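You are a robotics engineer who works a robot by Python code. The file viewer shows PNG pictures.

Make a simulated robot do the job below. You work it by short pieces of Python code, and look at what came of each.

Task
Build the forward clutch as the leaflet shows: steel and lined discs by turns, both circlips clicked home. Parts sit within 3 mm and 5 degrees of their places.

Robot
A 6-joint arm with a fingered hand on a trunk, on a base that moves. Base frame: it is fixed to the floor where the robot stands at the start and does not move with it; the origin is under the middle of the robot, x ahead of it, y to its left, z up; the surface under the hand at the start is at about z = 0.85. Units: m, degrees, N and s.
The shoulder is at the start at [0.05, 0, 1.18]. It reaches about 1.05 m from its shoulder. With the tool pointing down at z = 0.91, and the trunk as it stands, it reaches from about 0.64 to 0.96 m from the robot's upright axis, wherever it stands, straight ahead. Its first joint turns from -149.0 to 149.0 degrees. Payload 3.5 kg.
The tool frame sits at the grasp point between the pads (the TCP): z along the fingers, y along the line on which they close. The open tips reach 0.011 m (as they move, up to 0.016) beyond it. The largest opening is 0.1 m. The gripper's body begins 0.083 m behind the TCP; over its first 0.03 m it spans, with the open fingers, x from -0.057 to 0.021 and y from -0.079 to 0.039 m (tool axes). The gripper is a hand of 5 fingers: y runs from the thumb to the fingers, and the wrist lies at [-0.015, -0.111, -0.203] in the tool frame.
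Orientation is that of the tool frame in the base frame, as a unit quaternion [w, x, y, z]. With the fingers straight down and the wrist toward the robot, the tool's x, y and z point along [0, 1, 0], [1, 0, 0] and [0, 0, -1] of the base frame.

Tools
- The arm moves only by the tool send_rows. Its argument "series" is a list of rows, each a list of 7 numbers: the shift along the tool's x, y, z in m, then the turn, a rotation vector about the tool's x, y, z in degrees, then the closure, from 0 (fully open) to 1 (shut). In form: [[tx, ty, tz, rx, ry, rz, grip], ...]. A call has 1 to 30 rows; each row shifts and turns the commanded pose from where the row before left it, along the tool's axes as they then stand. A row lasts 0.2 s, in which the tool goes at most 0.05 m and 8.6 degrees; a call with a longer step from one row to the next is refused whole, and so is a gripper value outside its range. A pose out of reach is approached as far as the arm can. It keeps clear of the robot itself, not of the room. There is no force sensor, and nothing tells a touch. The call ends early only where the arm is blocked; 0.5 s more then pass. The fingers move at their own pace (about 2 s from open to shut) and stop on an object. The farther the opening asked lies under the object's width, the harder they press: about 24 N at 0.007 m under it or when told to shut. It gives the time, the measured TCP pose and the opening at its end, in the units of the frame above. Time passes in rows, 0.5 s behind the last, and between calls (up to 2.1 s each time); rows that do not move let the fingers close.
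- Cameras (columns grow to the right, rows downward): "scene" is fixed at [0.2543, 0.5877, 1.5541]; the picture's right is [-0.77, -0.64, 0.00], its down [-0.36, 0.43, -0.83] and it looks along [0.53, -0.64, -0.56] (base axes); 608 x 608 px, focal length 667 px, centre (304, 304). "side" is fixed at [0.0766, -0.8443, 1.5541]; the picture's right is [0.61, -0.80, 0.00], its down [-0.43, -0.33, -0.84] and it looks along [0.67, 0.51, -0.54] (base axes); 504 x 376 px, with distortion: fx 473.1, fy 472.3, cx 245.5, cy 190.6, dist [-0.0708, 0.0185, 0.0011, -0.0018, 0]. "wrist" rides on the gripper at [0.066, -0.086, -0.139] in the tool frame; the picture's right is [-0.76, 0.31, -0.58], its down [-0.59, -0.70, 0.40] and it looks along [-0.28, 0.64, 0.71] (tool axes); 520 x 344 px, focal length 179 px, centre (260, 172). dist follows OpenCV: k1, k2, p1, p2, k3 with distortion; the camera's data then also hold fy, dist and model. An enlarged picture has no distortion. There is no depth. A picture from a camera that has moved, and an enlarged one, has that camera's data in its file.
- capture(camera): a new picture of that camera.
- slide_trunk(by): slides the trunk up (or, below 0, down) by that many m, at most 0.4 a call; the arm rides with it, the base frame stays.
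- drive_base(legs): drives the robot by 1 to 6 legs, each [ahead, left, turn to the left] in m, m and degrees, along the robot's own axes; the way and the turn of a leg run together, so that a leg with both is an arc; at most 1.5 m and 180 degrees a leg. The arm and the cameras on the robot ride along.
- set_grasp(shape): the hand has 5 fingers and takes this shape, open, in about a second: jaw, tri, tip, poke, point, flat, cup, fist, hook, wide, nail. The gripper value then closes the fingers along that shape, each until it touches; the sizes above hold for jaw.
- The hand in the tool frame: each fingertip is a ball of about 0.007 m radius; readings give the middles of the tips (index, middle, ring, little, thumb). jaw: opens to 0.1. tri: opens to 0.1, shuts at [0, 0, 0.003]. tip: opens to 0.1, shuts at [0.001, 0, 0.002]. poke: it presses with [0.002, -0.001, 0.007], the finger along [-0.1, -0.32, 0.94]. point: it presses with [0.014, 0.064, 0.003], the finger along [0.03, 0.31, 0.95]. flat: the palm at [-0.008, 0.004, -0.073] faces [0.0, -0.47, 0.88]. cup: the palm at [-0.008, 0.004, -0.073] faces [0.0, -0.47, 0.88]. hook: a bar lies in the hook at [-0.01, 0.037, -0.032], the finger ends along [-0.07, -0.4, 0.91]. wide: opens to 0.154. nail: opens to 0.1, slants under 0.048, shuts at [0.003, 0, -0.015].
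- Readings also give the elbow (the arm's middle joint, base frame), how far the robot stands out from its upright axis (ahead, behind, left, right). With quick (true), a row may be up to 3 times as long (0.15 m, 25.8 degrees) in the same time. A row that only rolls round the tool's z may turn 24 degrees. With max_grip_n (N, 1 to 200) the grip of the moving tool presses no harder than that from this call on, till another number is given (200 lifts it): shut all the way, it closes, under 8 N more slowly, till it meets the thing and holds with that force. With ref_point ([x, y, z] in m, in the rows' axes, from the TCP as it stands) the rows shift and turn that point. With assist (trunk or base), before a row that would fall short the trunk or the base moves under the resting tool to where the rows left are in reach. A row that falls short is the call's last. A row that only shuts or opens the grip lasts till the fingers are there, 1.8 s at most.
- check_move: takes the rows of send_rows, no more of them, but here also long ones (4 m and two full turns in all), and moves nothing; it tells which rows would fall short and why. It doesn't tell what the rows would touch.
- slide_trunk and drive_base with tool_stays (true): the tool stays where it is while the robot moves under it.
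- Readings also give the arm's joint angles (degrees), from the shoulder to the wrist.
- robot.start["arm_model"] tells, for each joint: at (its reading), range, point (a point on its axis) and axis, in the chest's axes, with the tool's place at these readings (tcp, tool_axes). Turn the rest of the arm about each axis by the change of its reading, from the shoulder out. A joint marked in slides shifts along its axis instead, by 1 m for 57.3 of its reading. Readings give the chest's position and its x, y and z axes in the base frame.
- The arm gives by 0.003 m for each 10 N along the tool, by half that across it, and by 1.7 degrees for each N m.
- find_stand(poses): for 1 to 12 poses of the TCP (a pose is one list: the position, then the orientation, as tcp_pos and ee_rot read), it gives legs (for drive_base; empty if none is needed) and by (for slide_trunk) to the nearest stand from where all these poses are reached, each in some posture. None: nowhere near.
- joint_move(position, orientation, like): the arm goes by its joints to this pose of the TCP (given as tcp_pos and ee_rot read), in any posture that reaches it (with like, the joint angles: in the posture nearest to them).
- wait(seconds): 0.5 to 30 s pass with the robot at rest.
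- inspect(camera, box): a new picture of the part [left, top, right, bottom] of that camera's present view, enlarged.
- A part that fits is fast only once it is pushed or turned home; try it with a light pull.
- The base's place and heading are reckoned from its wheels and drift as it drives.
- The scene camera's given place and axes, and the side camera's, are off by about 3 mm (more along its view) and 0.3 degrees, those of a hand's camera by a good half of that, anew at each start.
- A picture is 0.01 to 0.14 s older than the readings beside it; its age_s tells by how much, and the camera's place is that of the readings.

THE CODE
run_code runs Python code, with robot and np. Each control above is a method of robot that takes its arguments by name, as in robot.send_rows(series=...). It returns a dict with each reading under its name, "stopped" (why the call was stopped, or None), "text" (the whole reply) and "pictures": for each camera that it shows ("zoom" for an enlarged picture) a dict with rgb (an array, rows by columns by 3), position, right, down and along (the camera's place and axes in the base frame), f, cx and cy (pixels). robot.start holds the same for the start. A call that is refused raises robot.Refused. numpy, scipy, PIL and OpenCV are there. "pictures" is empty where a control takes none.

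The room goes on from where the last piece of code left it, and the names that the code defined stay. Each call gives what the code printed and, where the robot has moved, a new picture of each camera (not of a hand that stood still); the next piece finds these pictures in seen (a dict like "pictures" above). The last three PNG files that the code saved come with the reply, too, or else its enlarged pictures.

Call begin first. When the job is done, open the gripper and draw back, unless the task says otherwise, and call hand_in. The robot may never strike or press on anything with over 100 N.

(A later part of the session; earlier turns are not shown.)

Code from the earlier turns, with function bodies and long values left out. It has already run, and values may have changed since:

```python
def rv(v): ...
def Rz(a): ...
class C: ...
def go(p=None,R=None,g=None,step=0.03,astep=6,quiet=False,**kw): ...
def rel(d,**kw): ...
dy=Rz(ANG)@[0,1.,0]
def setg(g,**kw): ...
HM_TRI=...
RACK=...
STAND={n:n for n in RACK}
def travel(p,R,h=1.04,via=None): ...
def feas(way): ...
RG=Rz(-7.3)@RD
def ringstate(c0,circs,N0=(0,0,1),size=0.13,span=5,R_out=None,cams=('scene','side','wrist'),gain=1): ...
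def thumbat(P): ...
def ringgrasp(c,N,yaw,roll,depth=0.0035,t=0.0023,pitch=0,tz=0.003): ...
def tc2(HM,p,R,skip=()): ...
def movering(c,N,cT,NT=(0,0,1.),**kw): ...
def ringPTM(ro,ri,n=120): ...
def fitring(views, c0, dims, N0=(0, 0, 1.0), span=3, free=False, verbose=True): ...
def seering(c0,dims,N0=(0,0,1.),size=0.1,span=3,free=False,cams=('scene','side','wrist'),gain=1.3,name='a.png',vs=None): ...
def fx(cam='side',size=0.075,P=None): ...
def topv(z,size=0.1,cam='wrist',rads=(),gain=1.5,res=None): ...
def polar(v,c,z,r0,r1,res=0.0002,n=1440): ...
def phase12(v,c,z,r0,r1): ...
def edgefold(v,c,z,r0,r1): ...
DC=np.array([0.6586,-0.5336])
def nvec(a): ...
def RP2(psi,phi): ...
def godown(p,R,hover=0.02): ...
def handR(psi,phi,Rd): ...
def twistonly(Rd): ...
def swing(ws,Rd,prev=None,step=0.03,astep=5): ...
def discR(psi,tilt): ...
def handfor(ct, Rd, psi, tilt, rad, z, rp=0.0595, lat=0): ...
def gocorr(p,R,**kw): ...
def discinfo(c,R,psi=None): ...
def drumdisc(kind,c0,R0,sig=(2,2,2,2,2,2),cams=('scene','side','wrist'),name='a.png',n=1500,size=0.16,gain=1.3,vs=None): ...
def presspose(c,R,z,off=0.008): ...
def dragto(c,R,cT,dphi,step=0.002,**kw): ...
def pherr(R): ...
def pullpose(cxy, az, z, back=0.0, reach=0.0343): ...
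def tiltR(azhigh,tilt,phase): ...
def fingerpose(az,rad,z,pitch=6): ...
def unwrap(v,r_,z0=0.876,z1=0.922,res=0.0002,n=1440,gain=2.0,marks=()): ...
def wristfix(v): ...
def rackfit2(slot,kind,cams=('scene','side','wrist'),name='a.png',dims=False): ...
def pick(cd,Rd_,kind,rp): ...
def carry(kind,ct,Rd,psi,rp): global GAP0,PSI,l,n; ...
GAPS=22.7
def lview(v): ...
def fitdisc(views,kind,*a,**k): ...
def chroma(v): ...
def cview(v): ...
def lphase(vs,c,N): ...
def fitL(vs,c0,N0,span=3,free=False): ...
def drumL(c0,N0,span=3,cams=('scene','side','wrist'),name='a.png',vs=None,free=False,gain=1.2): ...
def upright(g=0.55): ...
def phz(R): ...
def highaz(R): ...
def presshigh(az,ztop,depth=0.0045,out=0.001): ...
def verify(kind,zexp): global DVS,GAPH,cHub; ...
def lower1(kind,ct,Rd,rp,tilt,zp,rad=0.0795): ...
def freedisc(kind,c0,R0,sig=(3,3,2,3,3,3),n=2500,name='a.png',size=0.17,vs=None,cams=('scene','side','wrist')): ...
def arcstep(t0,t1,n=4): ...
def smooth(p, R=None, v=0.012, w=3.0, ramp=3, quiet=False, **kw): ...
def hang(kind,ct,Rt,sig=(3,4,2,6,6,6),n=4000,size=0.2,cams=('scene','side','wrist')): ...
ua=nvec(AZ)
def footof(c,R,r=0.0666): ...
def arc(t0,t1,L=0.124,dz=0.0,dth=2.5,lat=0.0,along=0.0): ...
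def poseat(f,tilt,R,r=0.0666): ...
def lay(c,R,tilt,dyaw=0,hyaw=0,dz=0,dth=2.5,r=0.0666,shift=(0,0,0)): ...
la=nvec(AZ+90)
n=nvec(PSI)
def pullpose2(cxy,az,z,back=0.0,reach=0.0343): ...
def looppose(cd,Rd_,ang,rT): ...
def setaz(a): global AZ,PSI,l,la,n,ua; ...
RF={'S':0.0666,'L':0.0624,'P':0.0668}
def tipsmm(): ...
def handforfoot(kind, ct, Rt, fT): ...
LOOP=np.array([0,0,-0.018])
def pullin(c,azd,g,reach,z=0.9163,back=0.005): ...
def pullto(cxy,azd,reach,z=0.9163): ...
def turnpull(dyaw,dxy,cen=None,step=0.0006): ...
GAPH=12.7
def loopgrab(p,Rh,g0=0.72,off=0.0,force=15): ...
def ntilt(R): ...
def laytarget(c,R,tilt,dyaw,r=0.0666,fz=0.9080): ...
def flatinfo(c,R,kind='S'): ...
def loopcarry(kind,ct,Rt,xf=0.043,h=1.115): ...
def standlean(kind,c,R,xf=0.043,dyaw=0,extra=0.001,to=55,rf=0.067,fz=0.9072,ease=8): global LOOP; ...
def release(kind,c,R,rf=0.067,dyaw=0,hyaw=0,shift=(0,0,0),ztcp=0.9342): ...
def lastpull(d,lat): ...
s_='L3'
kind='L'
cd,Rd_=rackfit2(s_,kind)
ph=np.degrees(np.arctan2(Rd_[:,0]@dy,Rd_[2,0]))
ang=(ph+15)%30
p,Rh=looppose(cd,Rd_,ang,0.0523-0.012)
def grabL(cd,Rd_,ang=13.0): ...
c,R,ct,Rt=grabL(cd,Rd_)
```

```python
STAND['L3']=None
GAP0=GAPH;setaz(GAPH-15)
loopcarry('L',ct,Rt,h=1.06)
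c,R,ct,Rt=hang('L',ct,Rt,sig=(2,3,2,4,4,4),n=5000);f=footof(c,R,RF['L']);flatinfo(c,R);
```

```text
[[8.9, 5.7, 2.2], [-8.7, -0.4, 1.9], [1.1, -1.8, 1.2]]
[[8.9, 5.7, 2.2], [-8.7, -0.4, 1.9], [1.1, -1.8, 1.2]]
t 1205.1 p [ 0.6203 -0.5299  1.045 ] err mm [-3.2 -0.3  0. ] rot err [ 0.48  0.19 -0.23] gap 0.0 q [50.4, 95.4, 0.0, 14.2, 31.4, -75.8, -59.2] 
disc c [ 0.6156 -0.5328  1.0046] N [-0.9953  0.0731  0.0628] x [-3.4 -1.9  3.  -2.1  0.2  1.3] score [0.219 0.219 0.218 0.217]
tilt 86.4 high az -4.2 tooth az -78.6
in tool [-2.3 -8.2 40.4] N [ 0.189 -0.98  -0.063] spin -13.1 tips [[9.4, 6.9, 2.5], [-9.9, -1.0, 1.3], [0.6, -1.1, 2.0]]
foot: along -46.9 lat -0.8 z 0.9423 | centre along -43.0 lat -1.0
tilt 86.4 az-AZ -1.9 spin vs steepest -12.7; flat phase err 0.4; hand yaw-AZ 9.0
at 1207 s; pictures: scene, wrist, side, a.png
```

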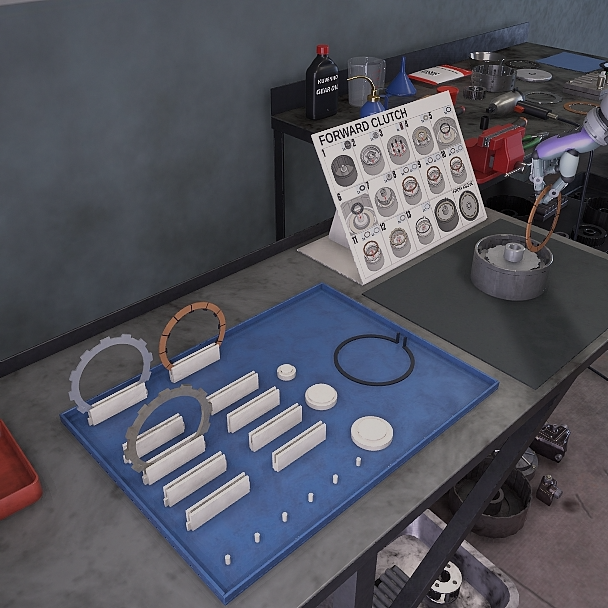

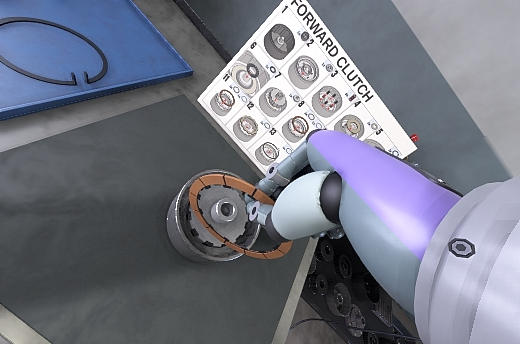

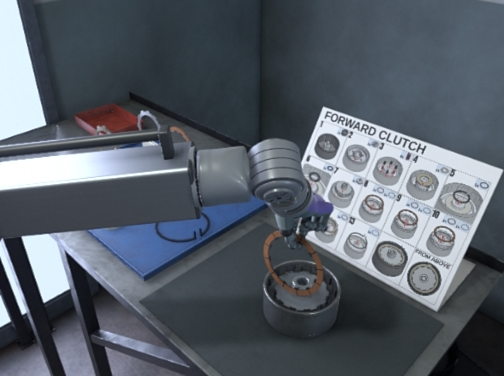

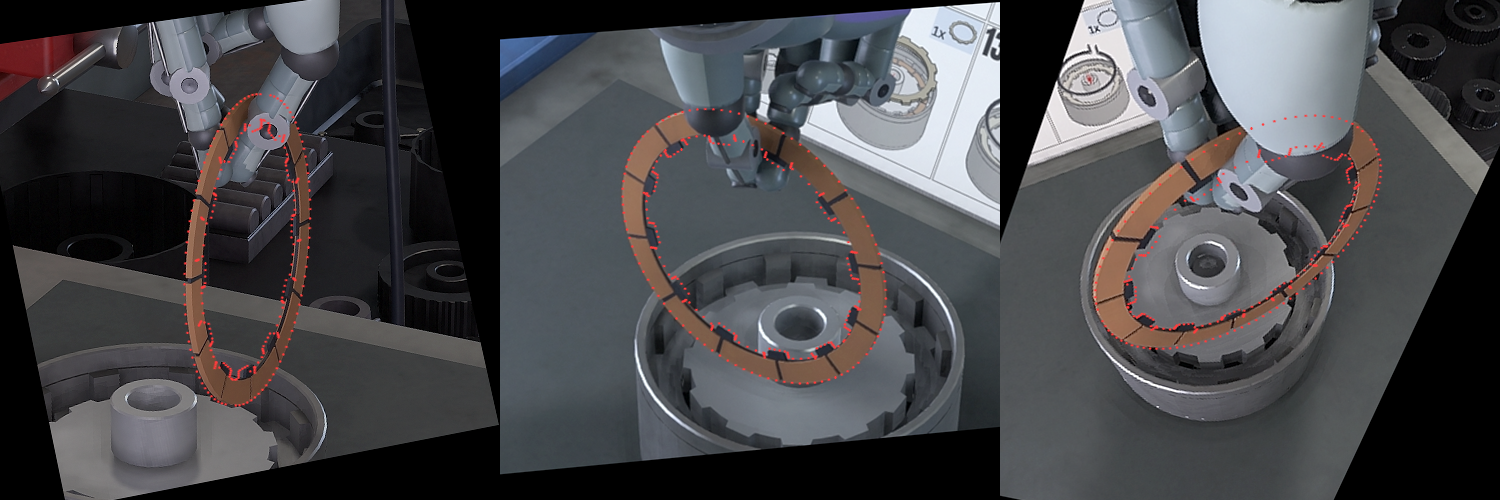

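```python
def standlean(kind,c,R,xf=0.043,dyaw=0,extra=0.001,to=55,rf=0.067,fz=0.9072,ease=8,hyaw=0):
    global LOOP
    f=footof(c,R,rf);fT=np.r_[DC,fz]-ua*xf;A=Rz(dyaw)
    smooth(fT+A@(C.p-f)+[0,0,0.004],A@C.R,v=0.005,quiet=True)
    rel([0,0,-0.004-extra],step=0.0015,quiet=True)
    c=fT+A@(c-f);R=A@R
    LOOP=np.array([0,0,-0.019])
    cg,Rg=lay(c,R,72,r=rf,dth=2,hyaw=hyaw*0.5)
    if ease: setg(1.0,max_grip_n=ease)
    print(tipsmm())
    cg,Rg=lay(cg,Rg,to,r=rf,hyaw=hyaw*0.5)
    c,R,ct,Rt=hang(kind,C.R.T@(cg-C.p),C.R.T@Rg,sig=(3,3,2,4,4,4),n=6000);f=footof(c,R,rf);flatinfo(c,R)
    return c,R,ct,Rt
c,R,ct,Rt=standlean('L',c,R,rf=RF['L'],hyaw=-15,extra=0.0007)
```

```text
foot: along -46.9 lat -0.8 z 0.9423 | centre along -43.0 lat -1.0
foot: along -43.0 lat 0.0 z 0.9072 | centre along -39.1 lat -0.1
t 1212.3 p [ 0.654  -0.5311  1.0021] err mm [-3.   0.  -0.5] rot err [ 0.33  0.16 -0.18] gap 0.0 q [47.9, 92.0, 0.0, 14.7, 28.4, -67.7, -52.0] 
[[9.0, 7.4, 1.9], [-9.0, -0.9, 1.0], [1.7, 0.2, 1.4]]
foot: along -43.0 lat 0.0 z 0.9072 | centre along -23.7 lat -0.6
t 1215.4 p [ 0.6868 -0.5337  0.9856] err mm [-1.8 -0.3  0.1] rot err [ 0.6   0.36 -0.15] gap 0.0 q [45.6, 90.7, 0.0, 15.4, 24.4, -62.5, -42.9] 
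disc c [ 0.6547 -0.533   0.9582] N [-0.8051  0.0763  0.5882] x [ 1.3  2.  -2.8 -1.2  0.8  1.4] score [0.212 0.212 0.211 0.211]
tilt 54.0 high az -5.4 tooth az -23.2
in tool [ -4.5 -33.6  27.3] N [-0.041 -0.808 -0.588] spin -11.1 tips [[8.7, 6.9, 2.5], [-9.3, -1.6, 0.9], [0.4, 0.1, 1.3]]
foot: along -40.6 lat 2.4 z 0.9077 | centre along -3.9 lat 0.4
tilt 54.0 az-AZ -3.1 spin vs steepest -10.7; flat phase err 1.2; hand yaw-AZ -6.0
at 1215 s; pictures: scene, wrist, side, a.png
```

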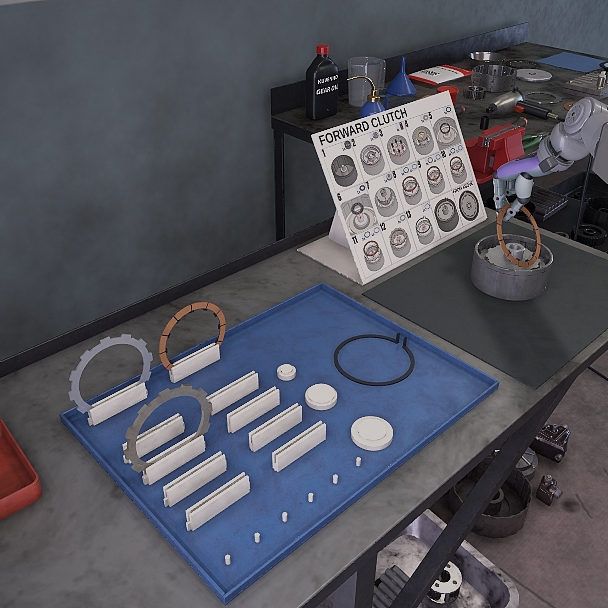

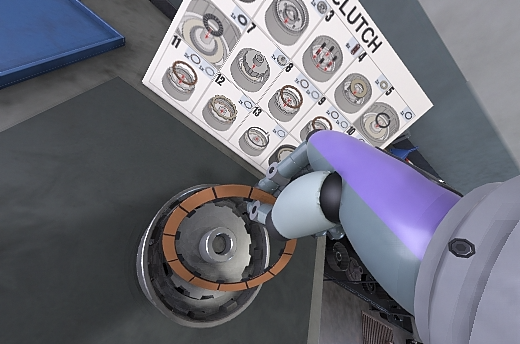

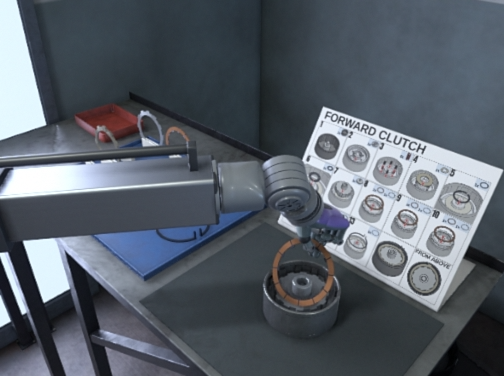

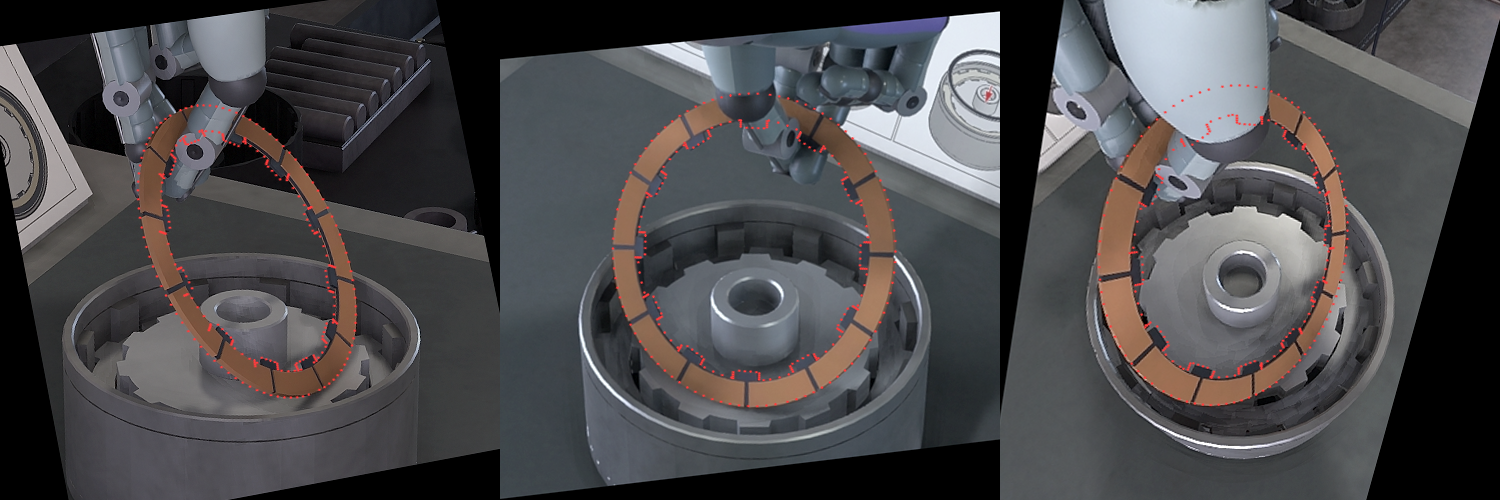

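```python
LOOP=np.array([0,0,-0.018])
cg,Rg=lay(c,R,33,r=RF['L'],hyaw=-4,dyaw=-0.5)
c,R,ct,Rt=hang('L',C.R.T@(cg-C.p),C.R.T@Rg,sig=(3,3,2,4,4,4),n=5000);f=footof(c,R,RF['L']);flatinfo(c,R);
```

```text
foot: along -40.6 lat 2.4 z 0.9077 | centre along -3.9 lat 0.4
t 1218.2 p [ 0.7157 -0.5378  0.9516] err mm [-2.3 -0.7 -2.3] rot err [ 0.36  0.29 -0.21] gap 0.0 q [43.7, 88.3, 0.0, 16.4, 21.7, -57.8, -37.8] 
disc c [ 0.6684 -0.5353  0.9413] N [-0.5268  0.0909  0.8451] x [-1.6 -0.9  0.6 -2.3  0.4 -0.3] score [0.214 0.214 0.213 0.213]
tilt 32.3 high az -9.8 tooth az -18.8
in tool [ -8.8 -48.8  12.7] N [-0.023 -0.534 -0.845] spin -10.3 tips [[8.7, 6.9, 2.5], [-9.5, -2.3, 1.7], [1.1, 0.5, 1.7]]
foot: along -42.4 lat 5.5 z 0.9079 | centre along 9.9 lat -1.3
tilt 32.3 az-AZ -7.5 spin vs steepest -7.6; flat phase err -0.1; hand yaw-AZ -10.0
at 1218 s; pictures: scene, wrist, side, a.png
```

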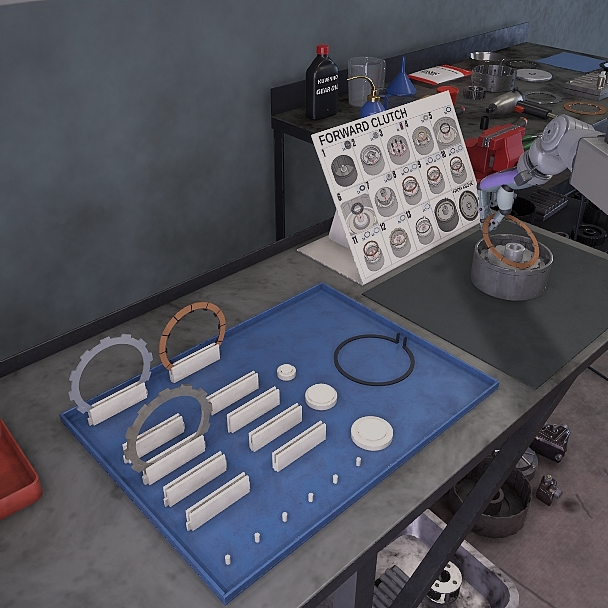

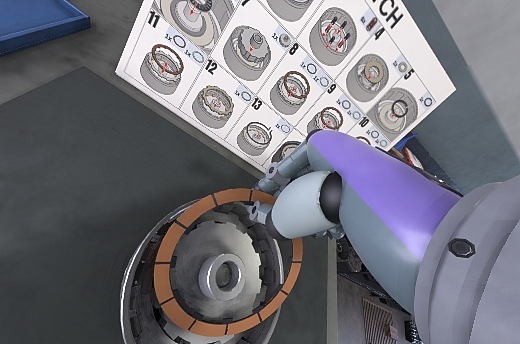

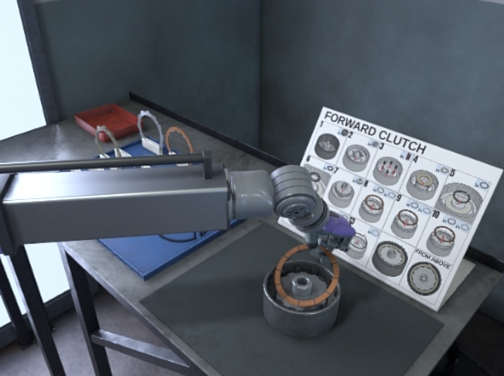

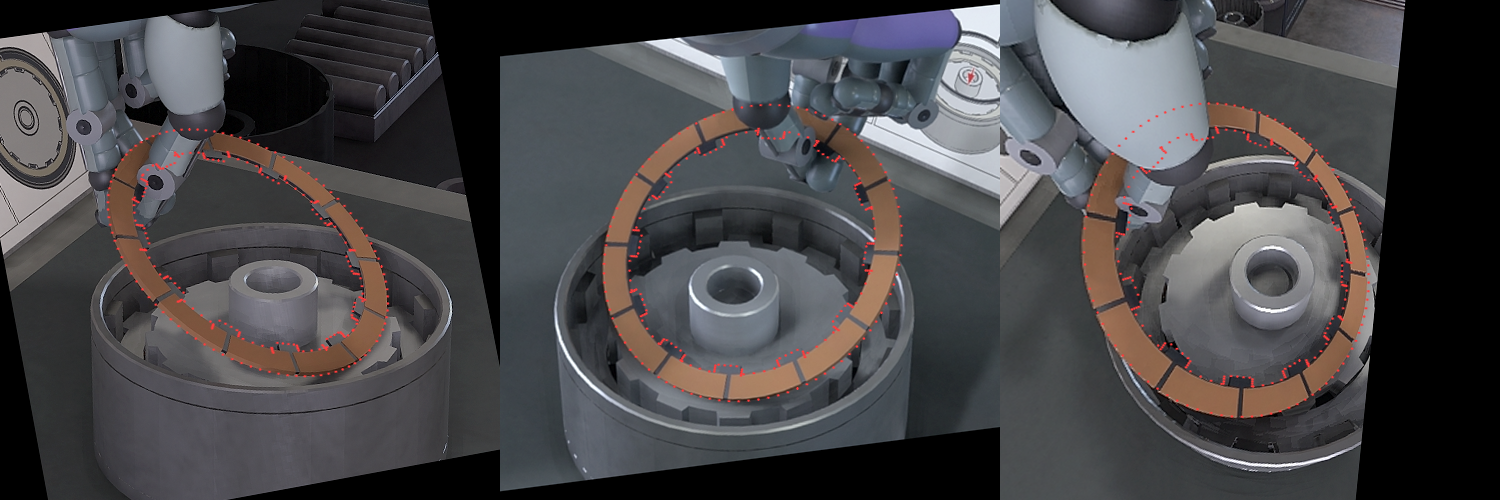

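```python
cg,Rg=release('L',c,R,rf=RF['L'],dyaw=0.3,hyaw=-2,shift=la*0.0015,ztcp=0.935)
c,R=drumL(cg-n*0.003,Rg[:,2],span=7)
```

```text
foot: along -42.4 lat 5.5 z 0.9079 | centre along 9.9 lat -1.3
foot: along -42.4 lat 5.5 z 0.9079 | centre along 9.9 lat -1.3
t 1219.9 p [ 0.7253 -0.5374  0.934 ] err mm [-2.4 -0.7 -0.9] rot err [ 0.27  0.21 -0.41] gap 0.0 q [42.9, 86.9, 0.0, 16.7, 20.4, -55.3, -35.2] 
tilt 22.113005675757922 [ 0.7277 -0.5367  0.9349]
0.96 [[9.0, 9.3, 3.0], [-8.2, 9.5, 3.9], [-0.8, -10.1, 3.7]]
0.92 [[9.1, 10.5, 2.9], [-8.7, 10.9, 3.7], [-0.1, -11.5, 3.3]]
0.88 [[9.8, 12.9, 3.2], [-7.9, 12.9, 3.7], [0.6, -14.0, 3.4]]
foot: along -42.4 lat 7.0 z 0.9079 | centre along 15.0 lat -0.2
groove phase per view [np.float32(13.6), np.float32(13.5), np.float32(13.5)]
disc: d 10.1 lat -0.1 z 0.9161 tilt(near up) 7.4 roll -0.6 phase err 0.7 (az -16.6)
at 1225 s; pictures: scene, wrist, side, a.png
```

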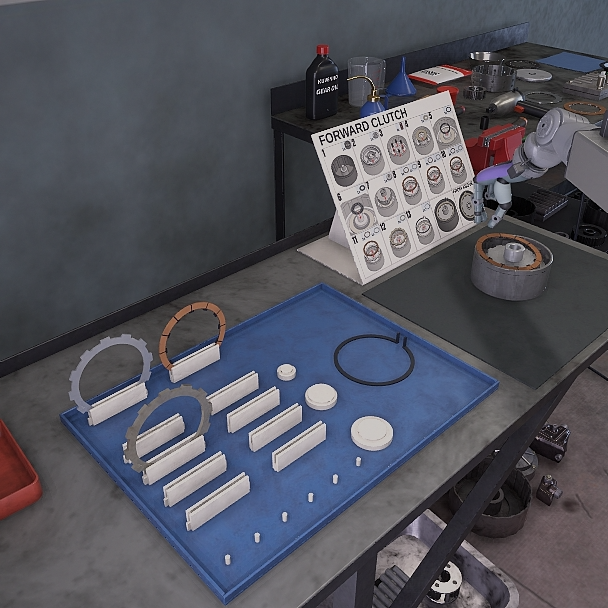

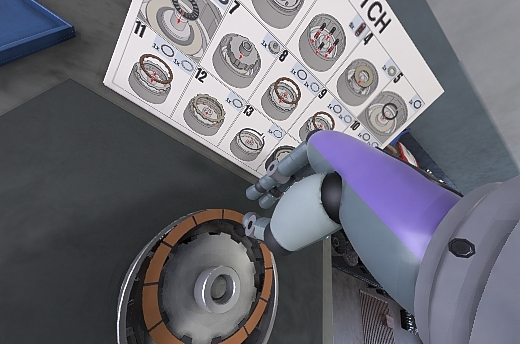

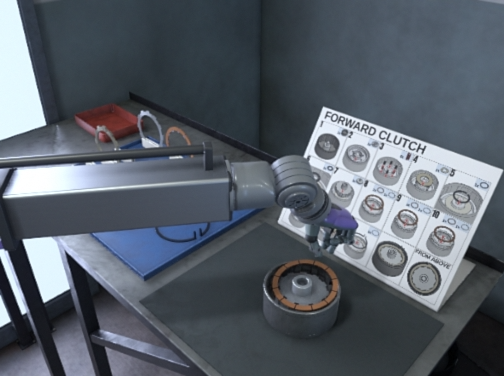

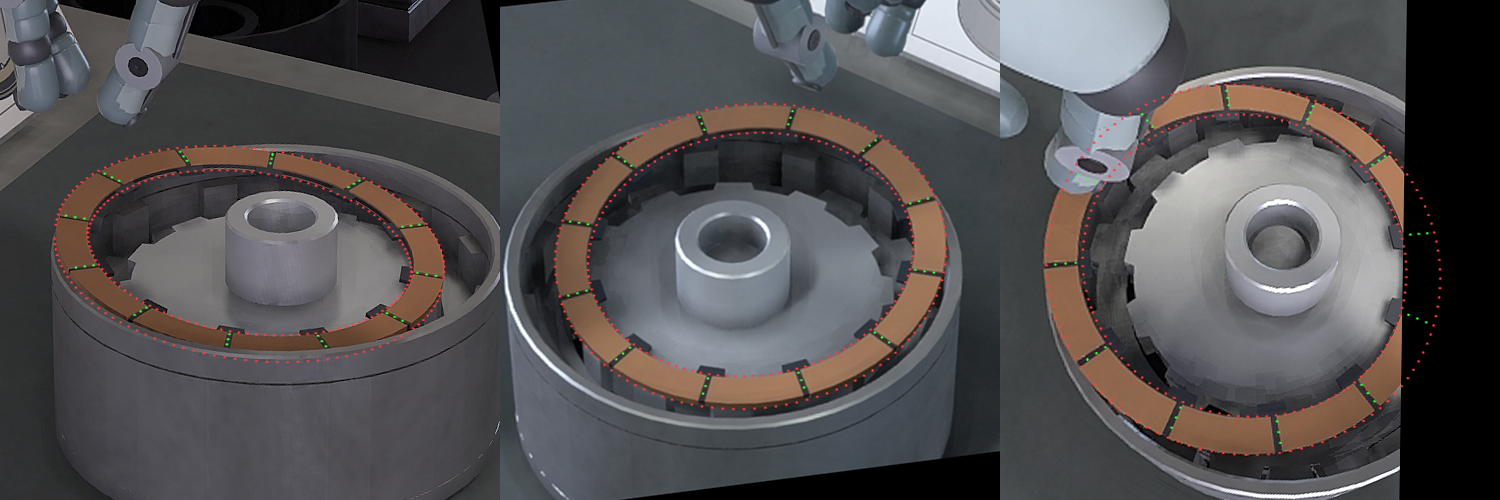

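```python
pullin(c,12.5,0.51,0.0330,z=0.9155)
pullto(DC+n[:2]*0.001,10.5,0.0335,z=0.9150)
c,R=drumL(np.r_[DC+n[:2]*0.0025,0.910],[0,0,1.],span=4)
```

```text
t 1233.8 p [ 0.63   -0.5386  0.9193] err mm [-2.2  0.2  0.6] rot err [ 0.27  0.39 -0.14] gap 0.0501 q [39.5, 85.1, 0.0, 12.0, -23.2, -54.7, 40.1] 
groove phase per view [np.float32(12.9), np.float32(26.5), np.float32(12.0)]
disc: d 0.3 lat 1.9 z 0.9091 tilt(near up) -3.8 roll -4.8 phase err -0.3 (az 12.4)
at 1234 s; pictures: scene, wrist, side, a.png
```

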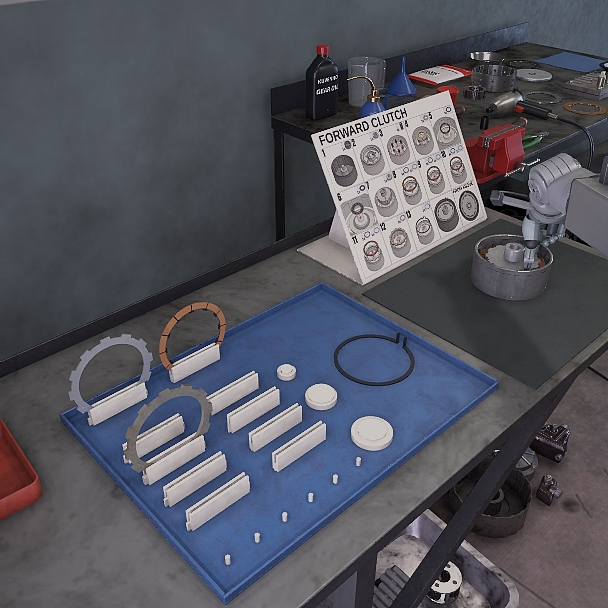

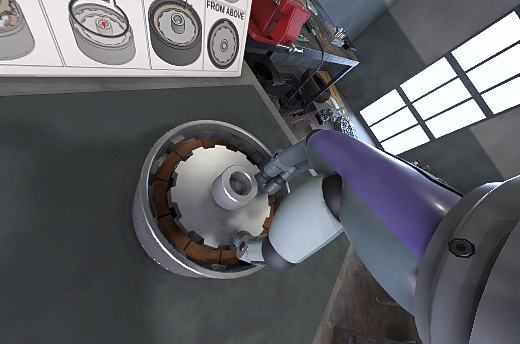

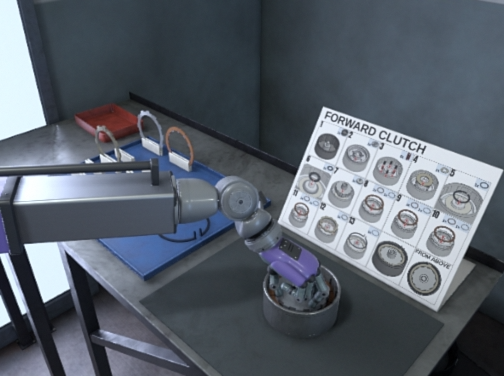

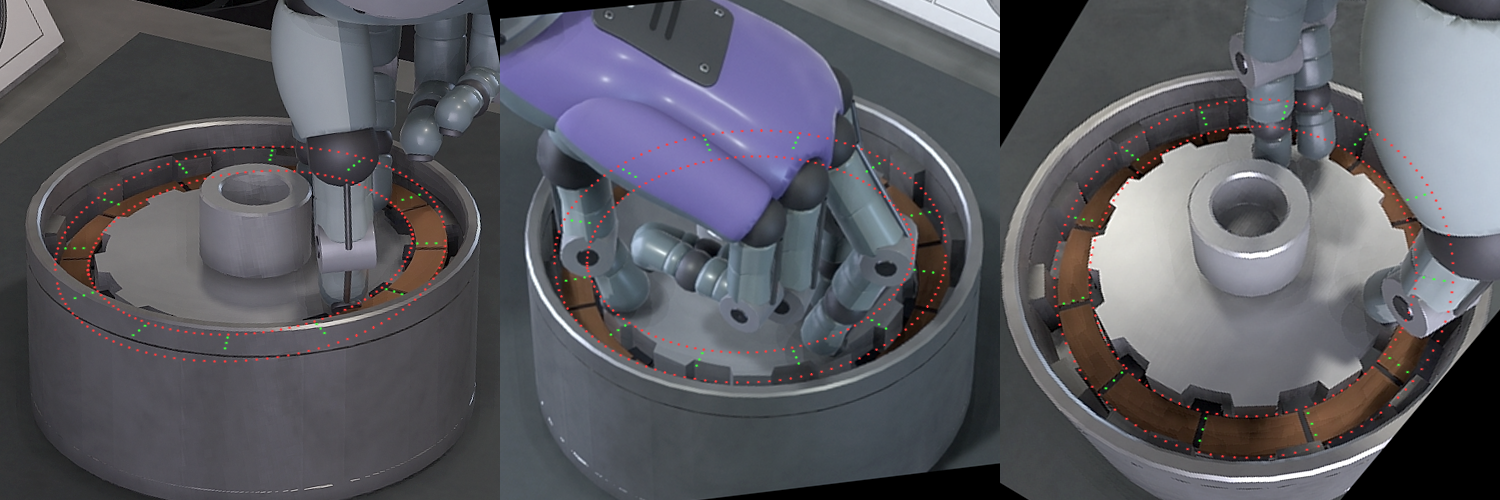

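```python
rel(n*0.002+[0,0,0.003],step=0.003,quiet=True)
c,R=verify('L',0.8985)
```

```text
locate n 8 res 0.22 tool-cmd mm [-2.34 -1.14 -2.28] deg [0.41 0.25 0.06]
fit c [ 0.6579 -0.534   0.9307] N [ 0.0026 -0.0019  1.    ] tilt deg 0.18 score [0.243 0.243 0.243 0.243 0.243]
fit c [ 0.6587 -0.5337  0.9202] N [0. 0. 1.] tilt deg 0.0 score [0.266 0.266 0.266 0.266 0.266]
hub phase -2.538534673309885 0.5656685851550988
groove phase per view [np.float32(11.3), np.float32(12.6), np.float32(12.4)]
disc: d -0.1 lat -0.4 z 0.8979 tilt(near up) -0.0 roll 0.2 phase err -0.3 (az 12.4)
wrist fix [ 0.15 -0.22  0.84]
at 1238 s; pictures: scene, wrist, side, a.png, b.png
```

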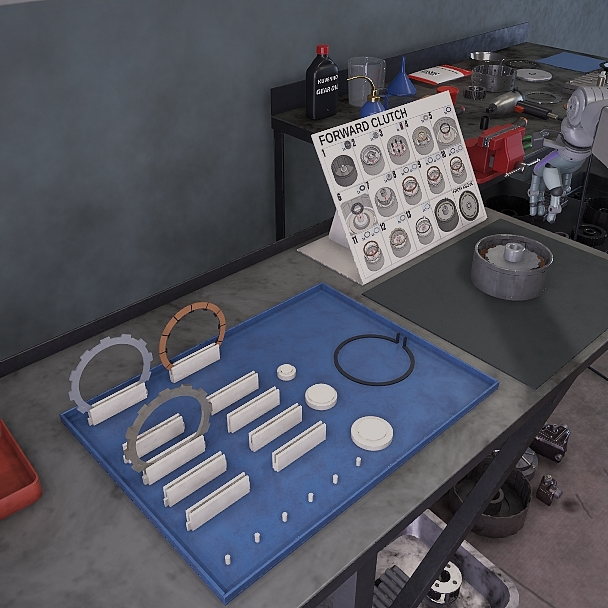

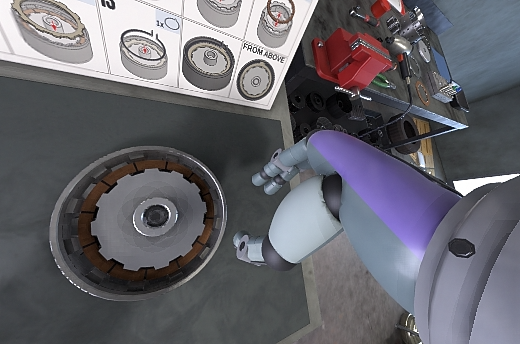

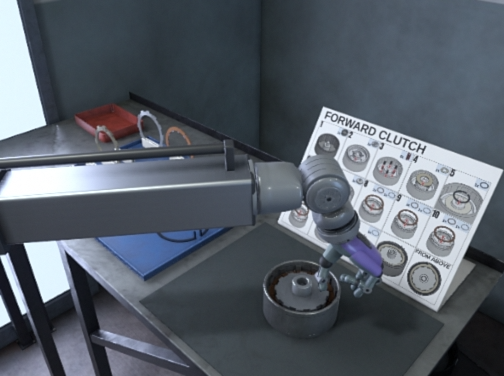

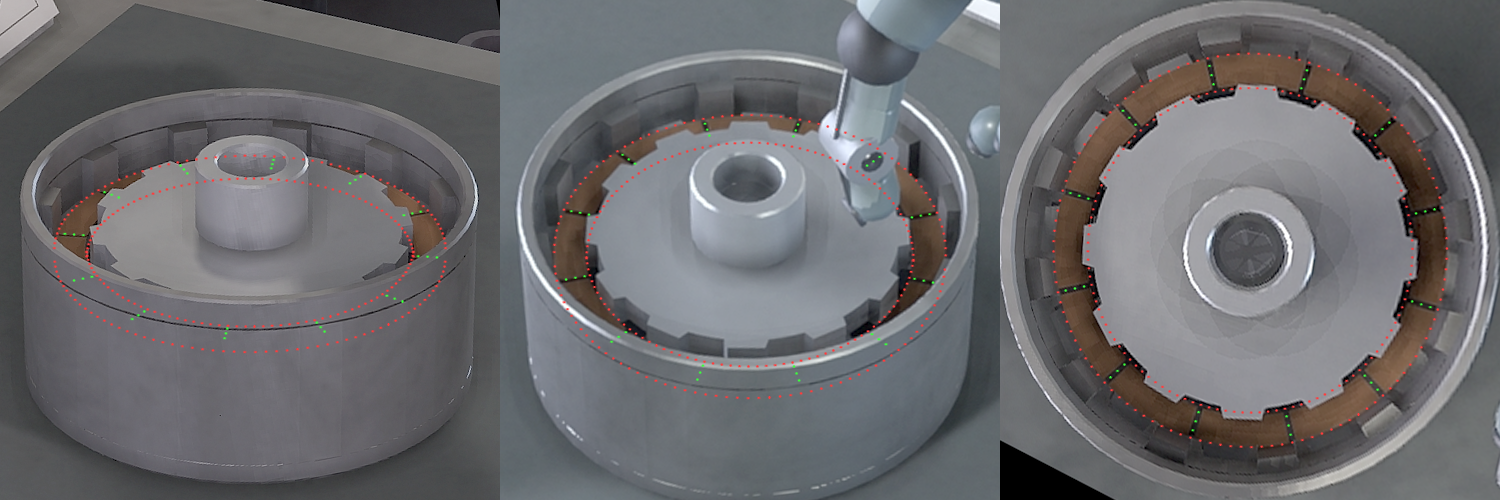

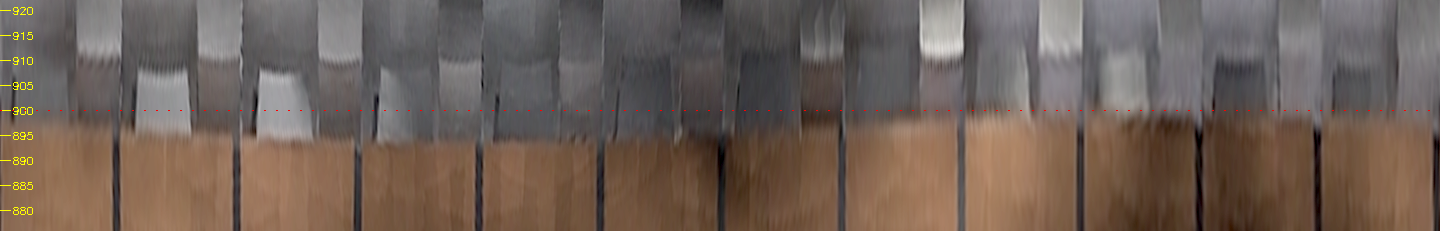

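```python
GAPH=12.5
s_='S4';kind='S'
rel([0,0,max(0.002,1.02-C.p[2])],g=0.75,step=0.02,quiet=True)
travel(np.r_[RACK['S3'],1.045]+dy*-0.02,RG,h=1.045)
for z in (1.04,0.963,1.005,1.06,1.115):
    print(z,feas([(np.r_[RACK[s_],z],RG)]))
```

```text
1.04 ok
0.963 ok
1.005 ok
1.06 ok
1.115 ok
at 1245 s; pictures: scene, wrist, side
```

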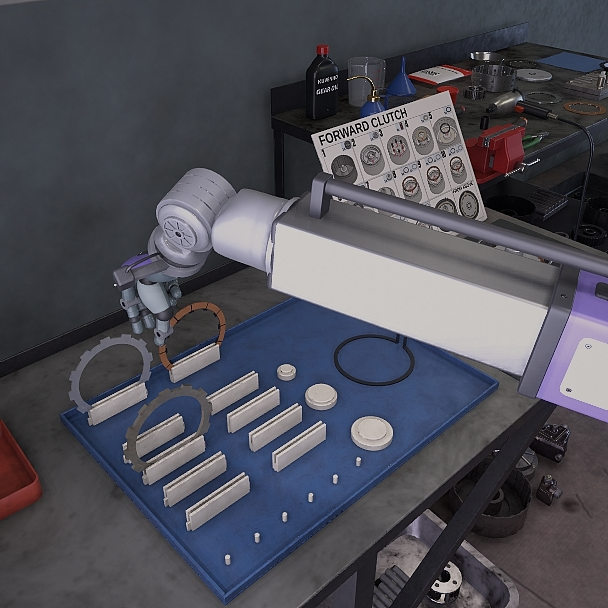

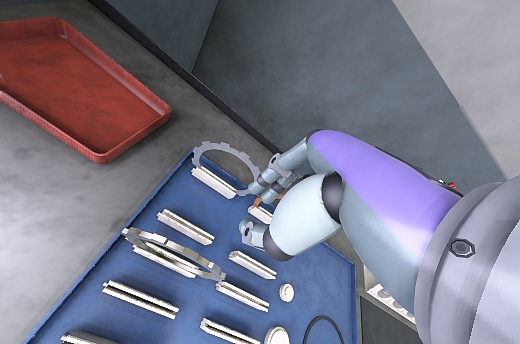

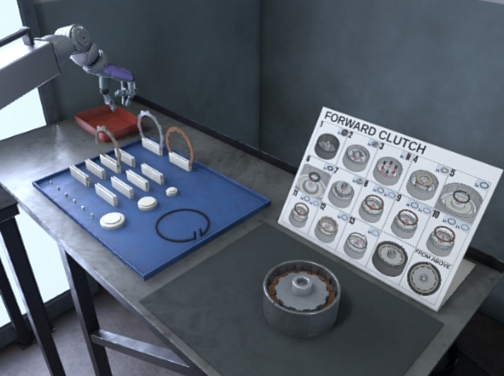

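```python
go(np.r_[RACK[s_],1.04]+dy*-0.02,RG,step=0.025)
cd,Rd_=rackfit2(s_,kind)
p,Rh=looppose(cd,Rd_,0,0.0523-0.012)
print(p,[tc2(HM_TRI,p+[0,0,h],Rh,skip=(s_,)) for h in (0,0.02)],feas([(p+[0,0,0.05],Rh),(p,Rh)]))
```

```text
t 1246.9 p [0.9412 0.1666 1.0423] err mm [-0.8 -1.2  2.3] rot err [ 0.25  0.07 -0.4 ] gap 0.0251 q [-11.9, 94.8, 0.0, 18.3, -13.1, -60.2, 22.6] 
disc c [0.945  0.188  0.9232] N [-0.9918  0.1281 -0.0034] x [ 1.   0.5 -0.4 -0.1 -0.2  0.1] score [0.278 0.278 0.278 0.278]
phase 0.10897346817169329 lean -0.196899119409473
[0.9449 0.188  0.9635] [('L4', np.float64(63.6)), ('L4', np.float64(76.4))] ok
at 1247 s; pictures: scene, wrist, side, a.png
```

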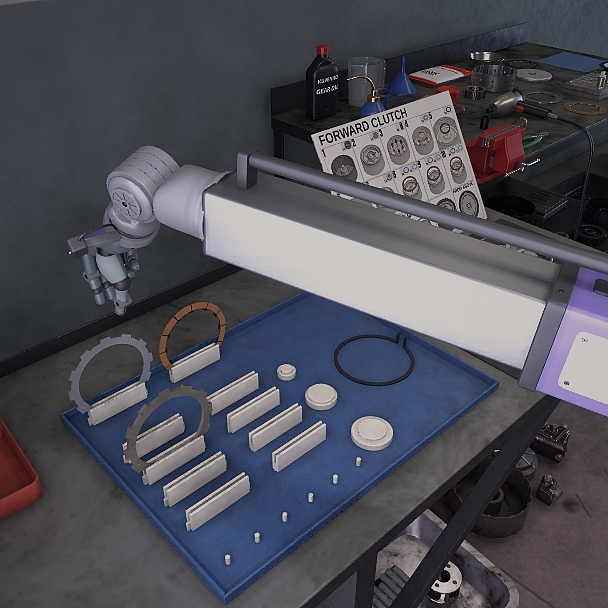

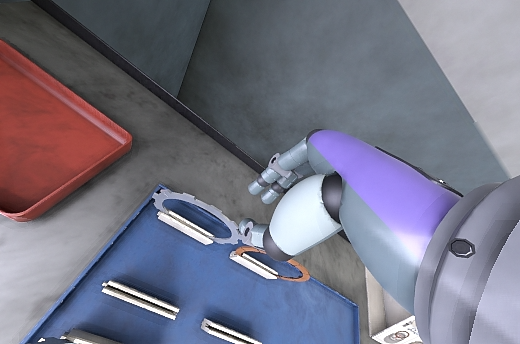

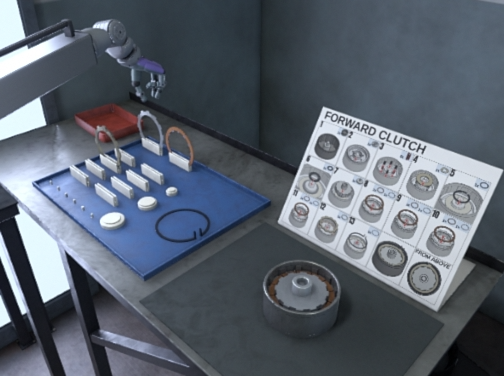

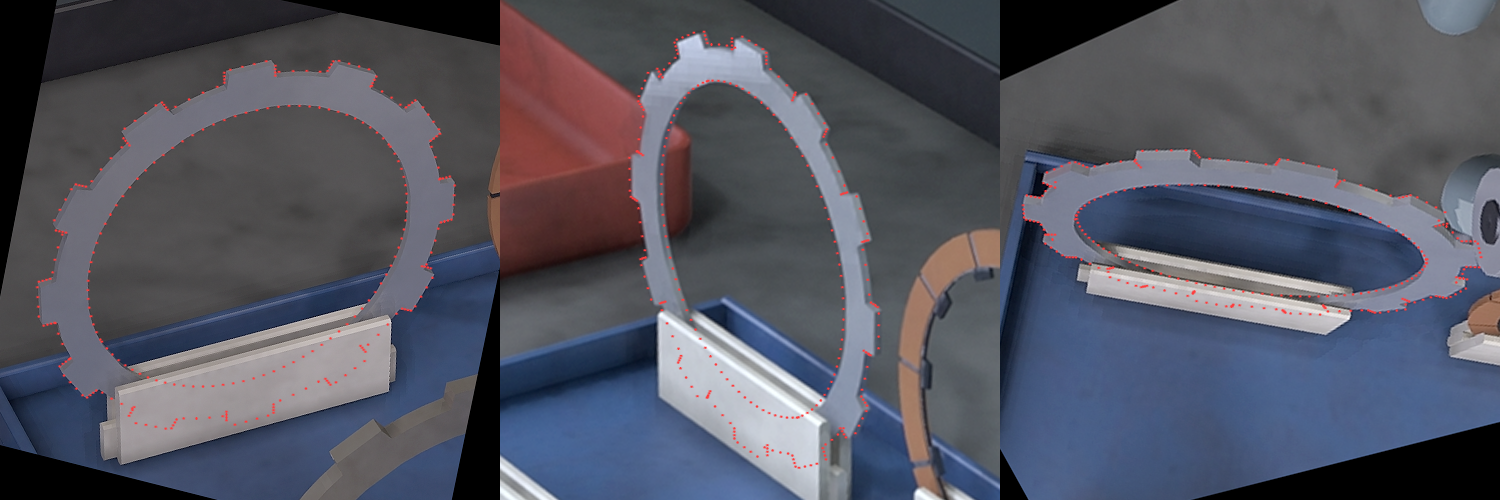

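```python
loopgrab(p,Rh,g0=0.78,force=18)
smooth(C.p+[0,0,0.012],v=0.003,quiet=True);print(tipsmm())
smooth(C.p+[0,0,0.03],v=0.004);print(tipsmm())
robot.wait(seconds=1.5)
c,R,ct,Rt=hang('S',np.array([0,0,0.039]),rv([0,0,3])@Rh.T@Rd_,sig=(2,4,2,6,6,6),n=6000)
```

```text
t 1251.3 p [0.945  0.1875 0.9639] err mm [-0.2 -1.5  2. ] rot err [0.46 0.33 0.14] gap 0.0229 q [-13.4, 89.2, 0.0, 18.4, -15.0, -54.4, 25.6] 
[[8.3, 9.9, 2.5], [-7.6, 2.7, 4.1], [1.9, -1.2, 2.2]]
[[8.2, 10.7, 2.4], [-9.5, -0.6, 2.0], [1.6, 2.1, 1.2]]
[[9.2, 9.3, 3.8], [-9.5, -0.6, 2.0], [1.6, 2.1, 1.2]]
t 1258.8 p [0.9459 0.1871 1.0044] err mm [ 0.7 -1.9  0.5] rot err [ 0.3   0.34 -0.27] gap 0.0 q [-13.4, 92.1, 0.0, 18.5, -14.9, -57.4, 25.2] 
[[9.3, 10.4, 2.0], [-7.8, -0.6, 3.2], [3.2, 2.8, 0.5]]
disc c [0.947  0.1877 0.9655] N [-0.8925  0.4511 -0.0027] x [  0.5  -0.7  -1.5 -17.3   0.7  -0.7] score [0.261 0.261 0.26  0.26 ]
tilt 89.8 high az 153.2 tooth az -135.9
in tool [-0.8  1.5 38.5] N [ 0.334 -0.942 -0.012] spin -0.7 tips [[9.3, 10.4, 2.0], [-7.8, -0.6, 3.2], [3.2, 2.8, 0.5]]
at 1260 s; pictures: scene, wrist, side, a.png
```

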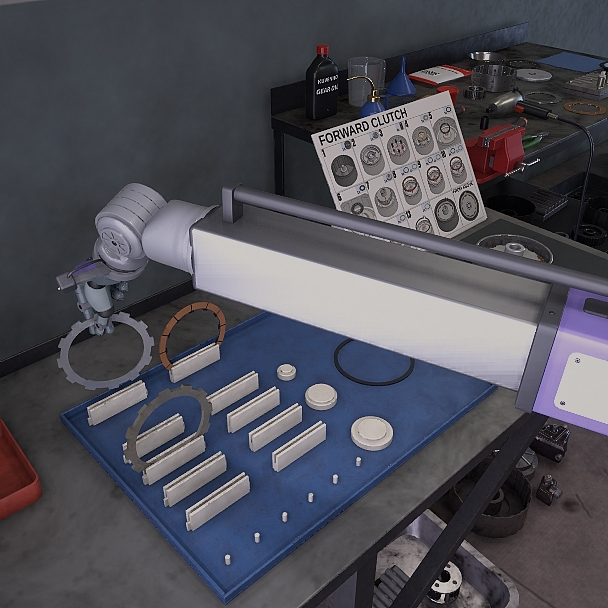

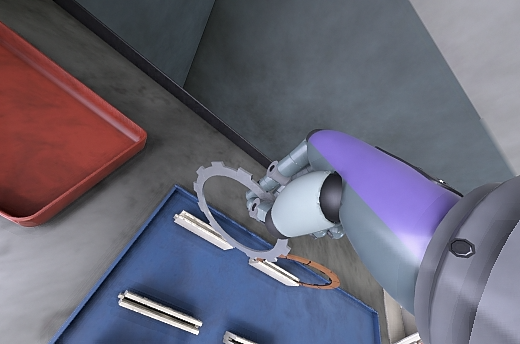

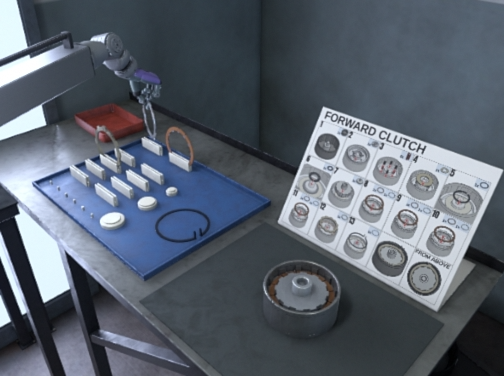

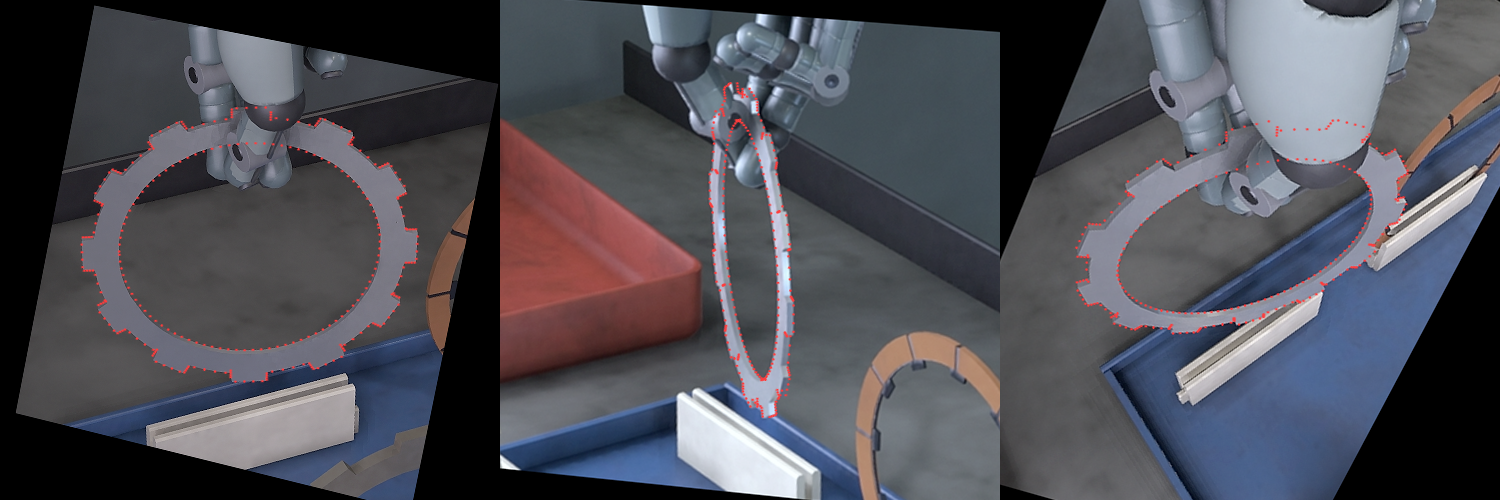

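```python
setg(1.0,max_grip_n=200);print(tipsmm())
print((np.array(robot.wait(seconds=1)['fingertips'])[[0,1,4]]*1000).round(1).tolist())
setg(1.0,max_grip_n=18);print(tipsmm())
robot.wait(seconds=1)
c,R,ct,Rt=hang('S',ct,Rt,sig=(2,3,2,8,5,5),n=6000)
```

```text
[[5.3, 10.8, 2.7], [-8.9, -5.0, 1.2], [2.2, 2.4, -0.4]]
[[6.9, 10.4, 3.1], [-8.6, -5.2, 2.1], [1.9, 2.3, 1.6]]
[[8.8, 9.2, 2.7], [-8.6, -2.9, 2.4], [2.8, 3.3, 1.7]]
disc c [0.9449 0.1853 0.9672] N [-0.8616  0.5074  0.0129] x [ 1.8 -3.1  0.8 -3.8  1.1  4.7] score [0.266 0.266 0.266 0.266]
tilt 89.3 high az -30.5 tooth az 49.2
in tool [-3.4 -0.3 36.8] N [ 0.394 -0.919 -0.028] spin 3.1 tips [[8.8, 9.2, 2.7], [-8.6, -2.9, 2.4], [2.8, 3.3, 1.7]]
at 1264 s; pictures: scene, wrist, side, a.png
```

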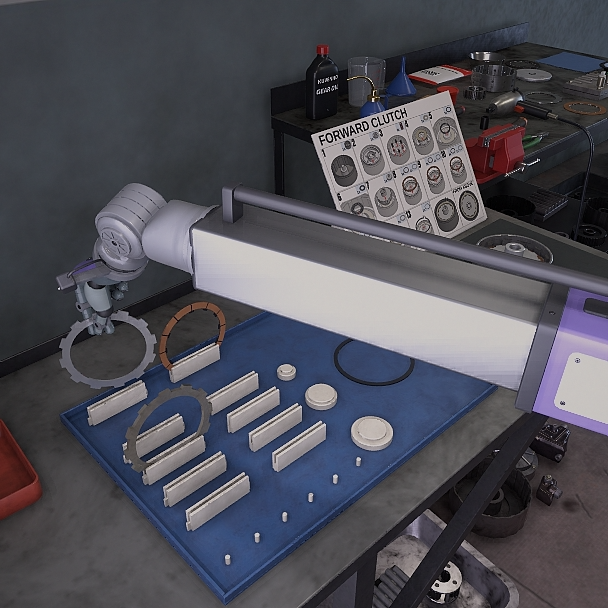

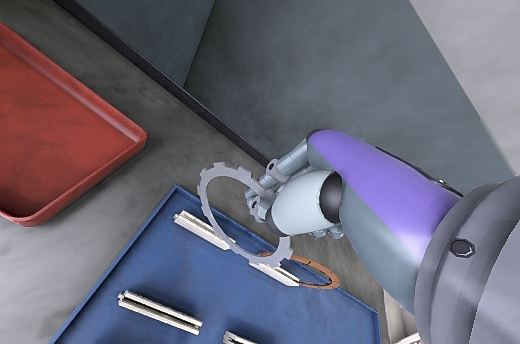

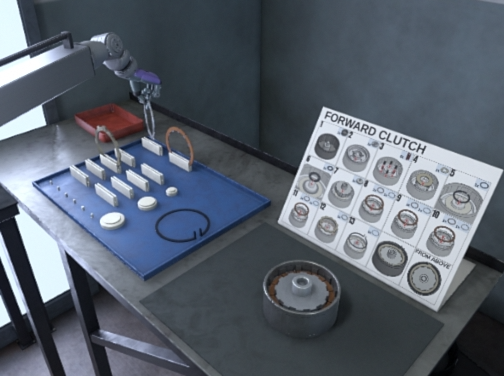

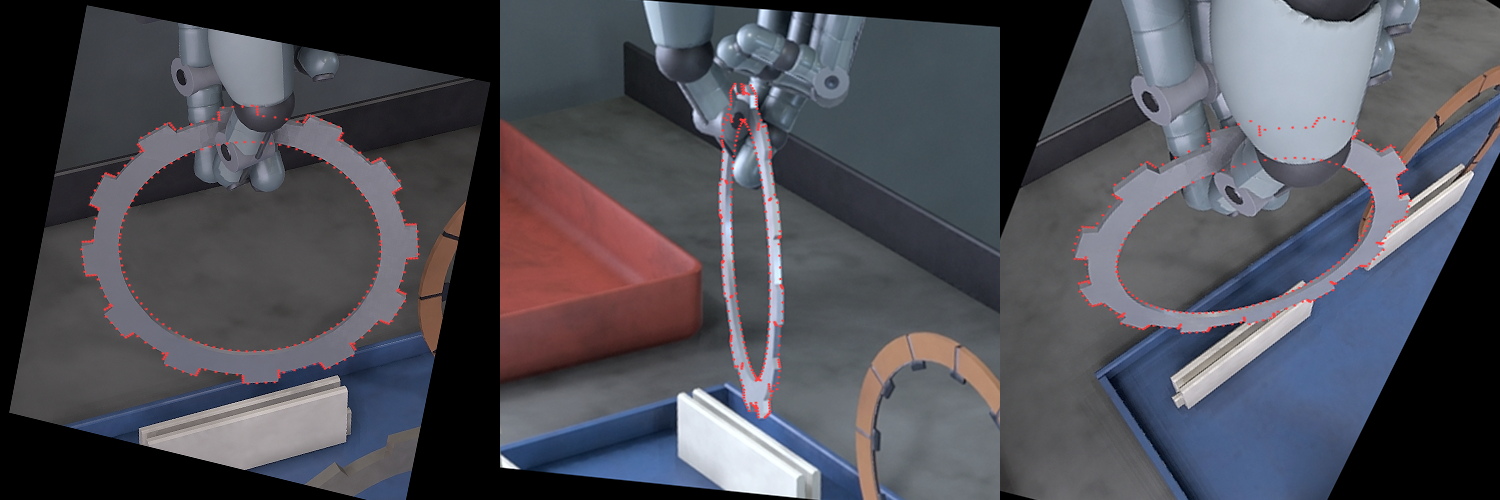

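```python
STAND['S4']=None
GAP0=GAPS;setaz(-7.3)
loopcarry('S',ct,Rt,h=1.115)
c,R,ct,Rt=hang('S',ct,Rt,sig=(2,3,2,4,4,4),n=5000);f=footof(c,R,0.067);flatinfo(c,R);
```

```text
[[7.0, 10.8, 3.1], [-10.8, -3.9, 3.6], [2.0, 4.4, 0.7]]
[[10.0, 10.1, 3.0], [-9.2, -5.5, 2.1], [3.5, 5.4, 0.5]]
t 1283.2 p [ 0.616  -0.5233  1.042 ] err mm [-1.1  1.7 -3. ] rot err [0.23 0.11 0.02] gap 0.0 q [50.8, 95.2, 0.0, 14.7, 34.1, -80.7, -67.9] 
disc c [ 0.6187 -0.5323  1.0094] N [-0.9997 -0.0227 -0.0077] x [ 1.  -3.9 -1.3  8.7 -3.2  6.4] score [0.228 0.228 0.228 0.228]
tilt 89.6 high az -178.7 tooth az 93.8
in tool [-7.5 -0.5 35.6] N [ 0.252 -0.968  0.008] spin 9.9 tips [[9.9, 9.0, 3.2], [-10.2, -7.7, 0.1], [2.7, 5.3, -0.4]]
foot: along -39.3 lat -3.8 z 0.9425 | centre along -39.8 lat -3.8
tilt 90.4 az-AZ 8.6 spin vs steepest 10.1; flat phase err -11.3; hand yaw-AZ 23.2
at 1285 s; pictures: scene, wrist, side, a.png
```

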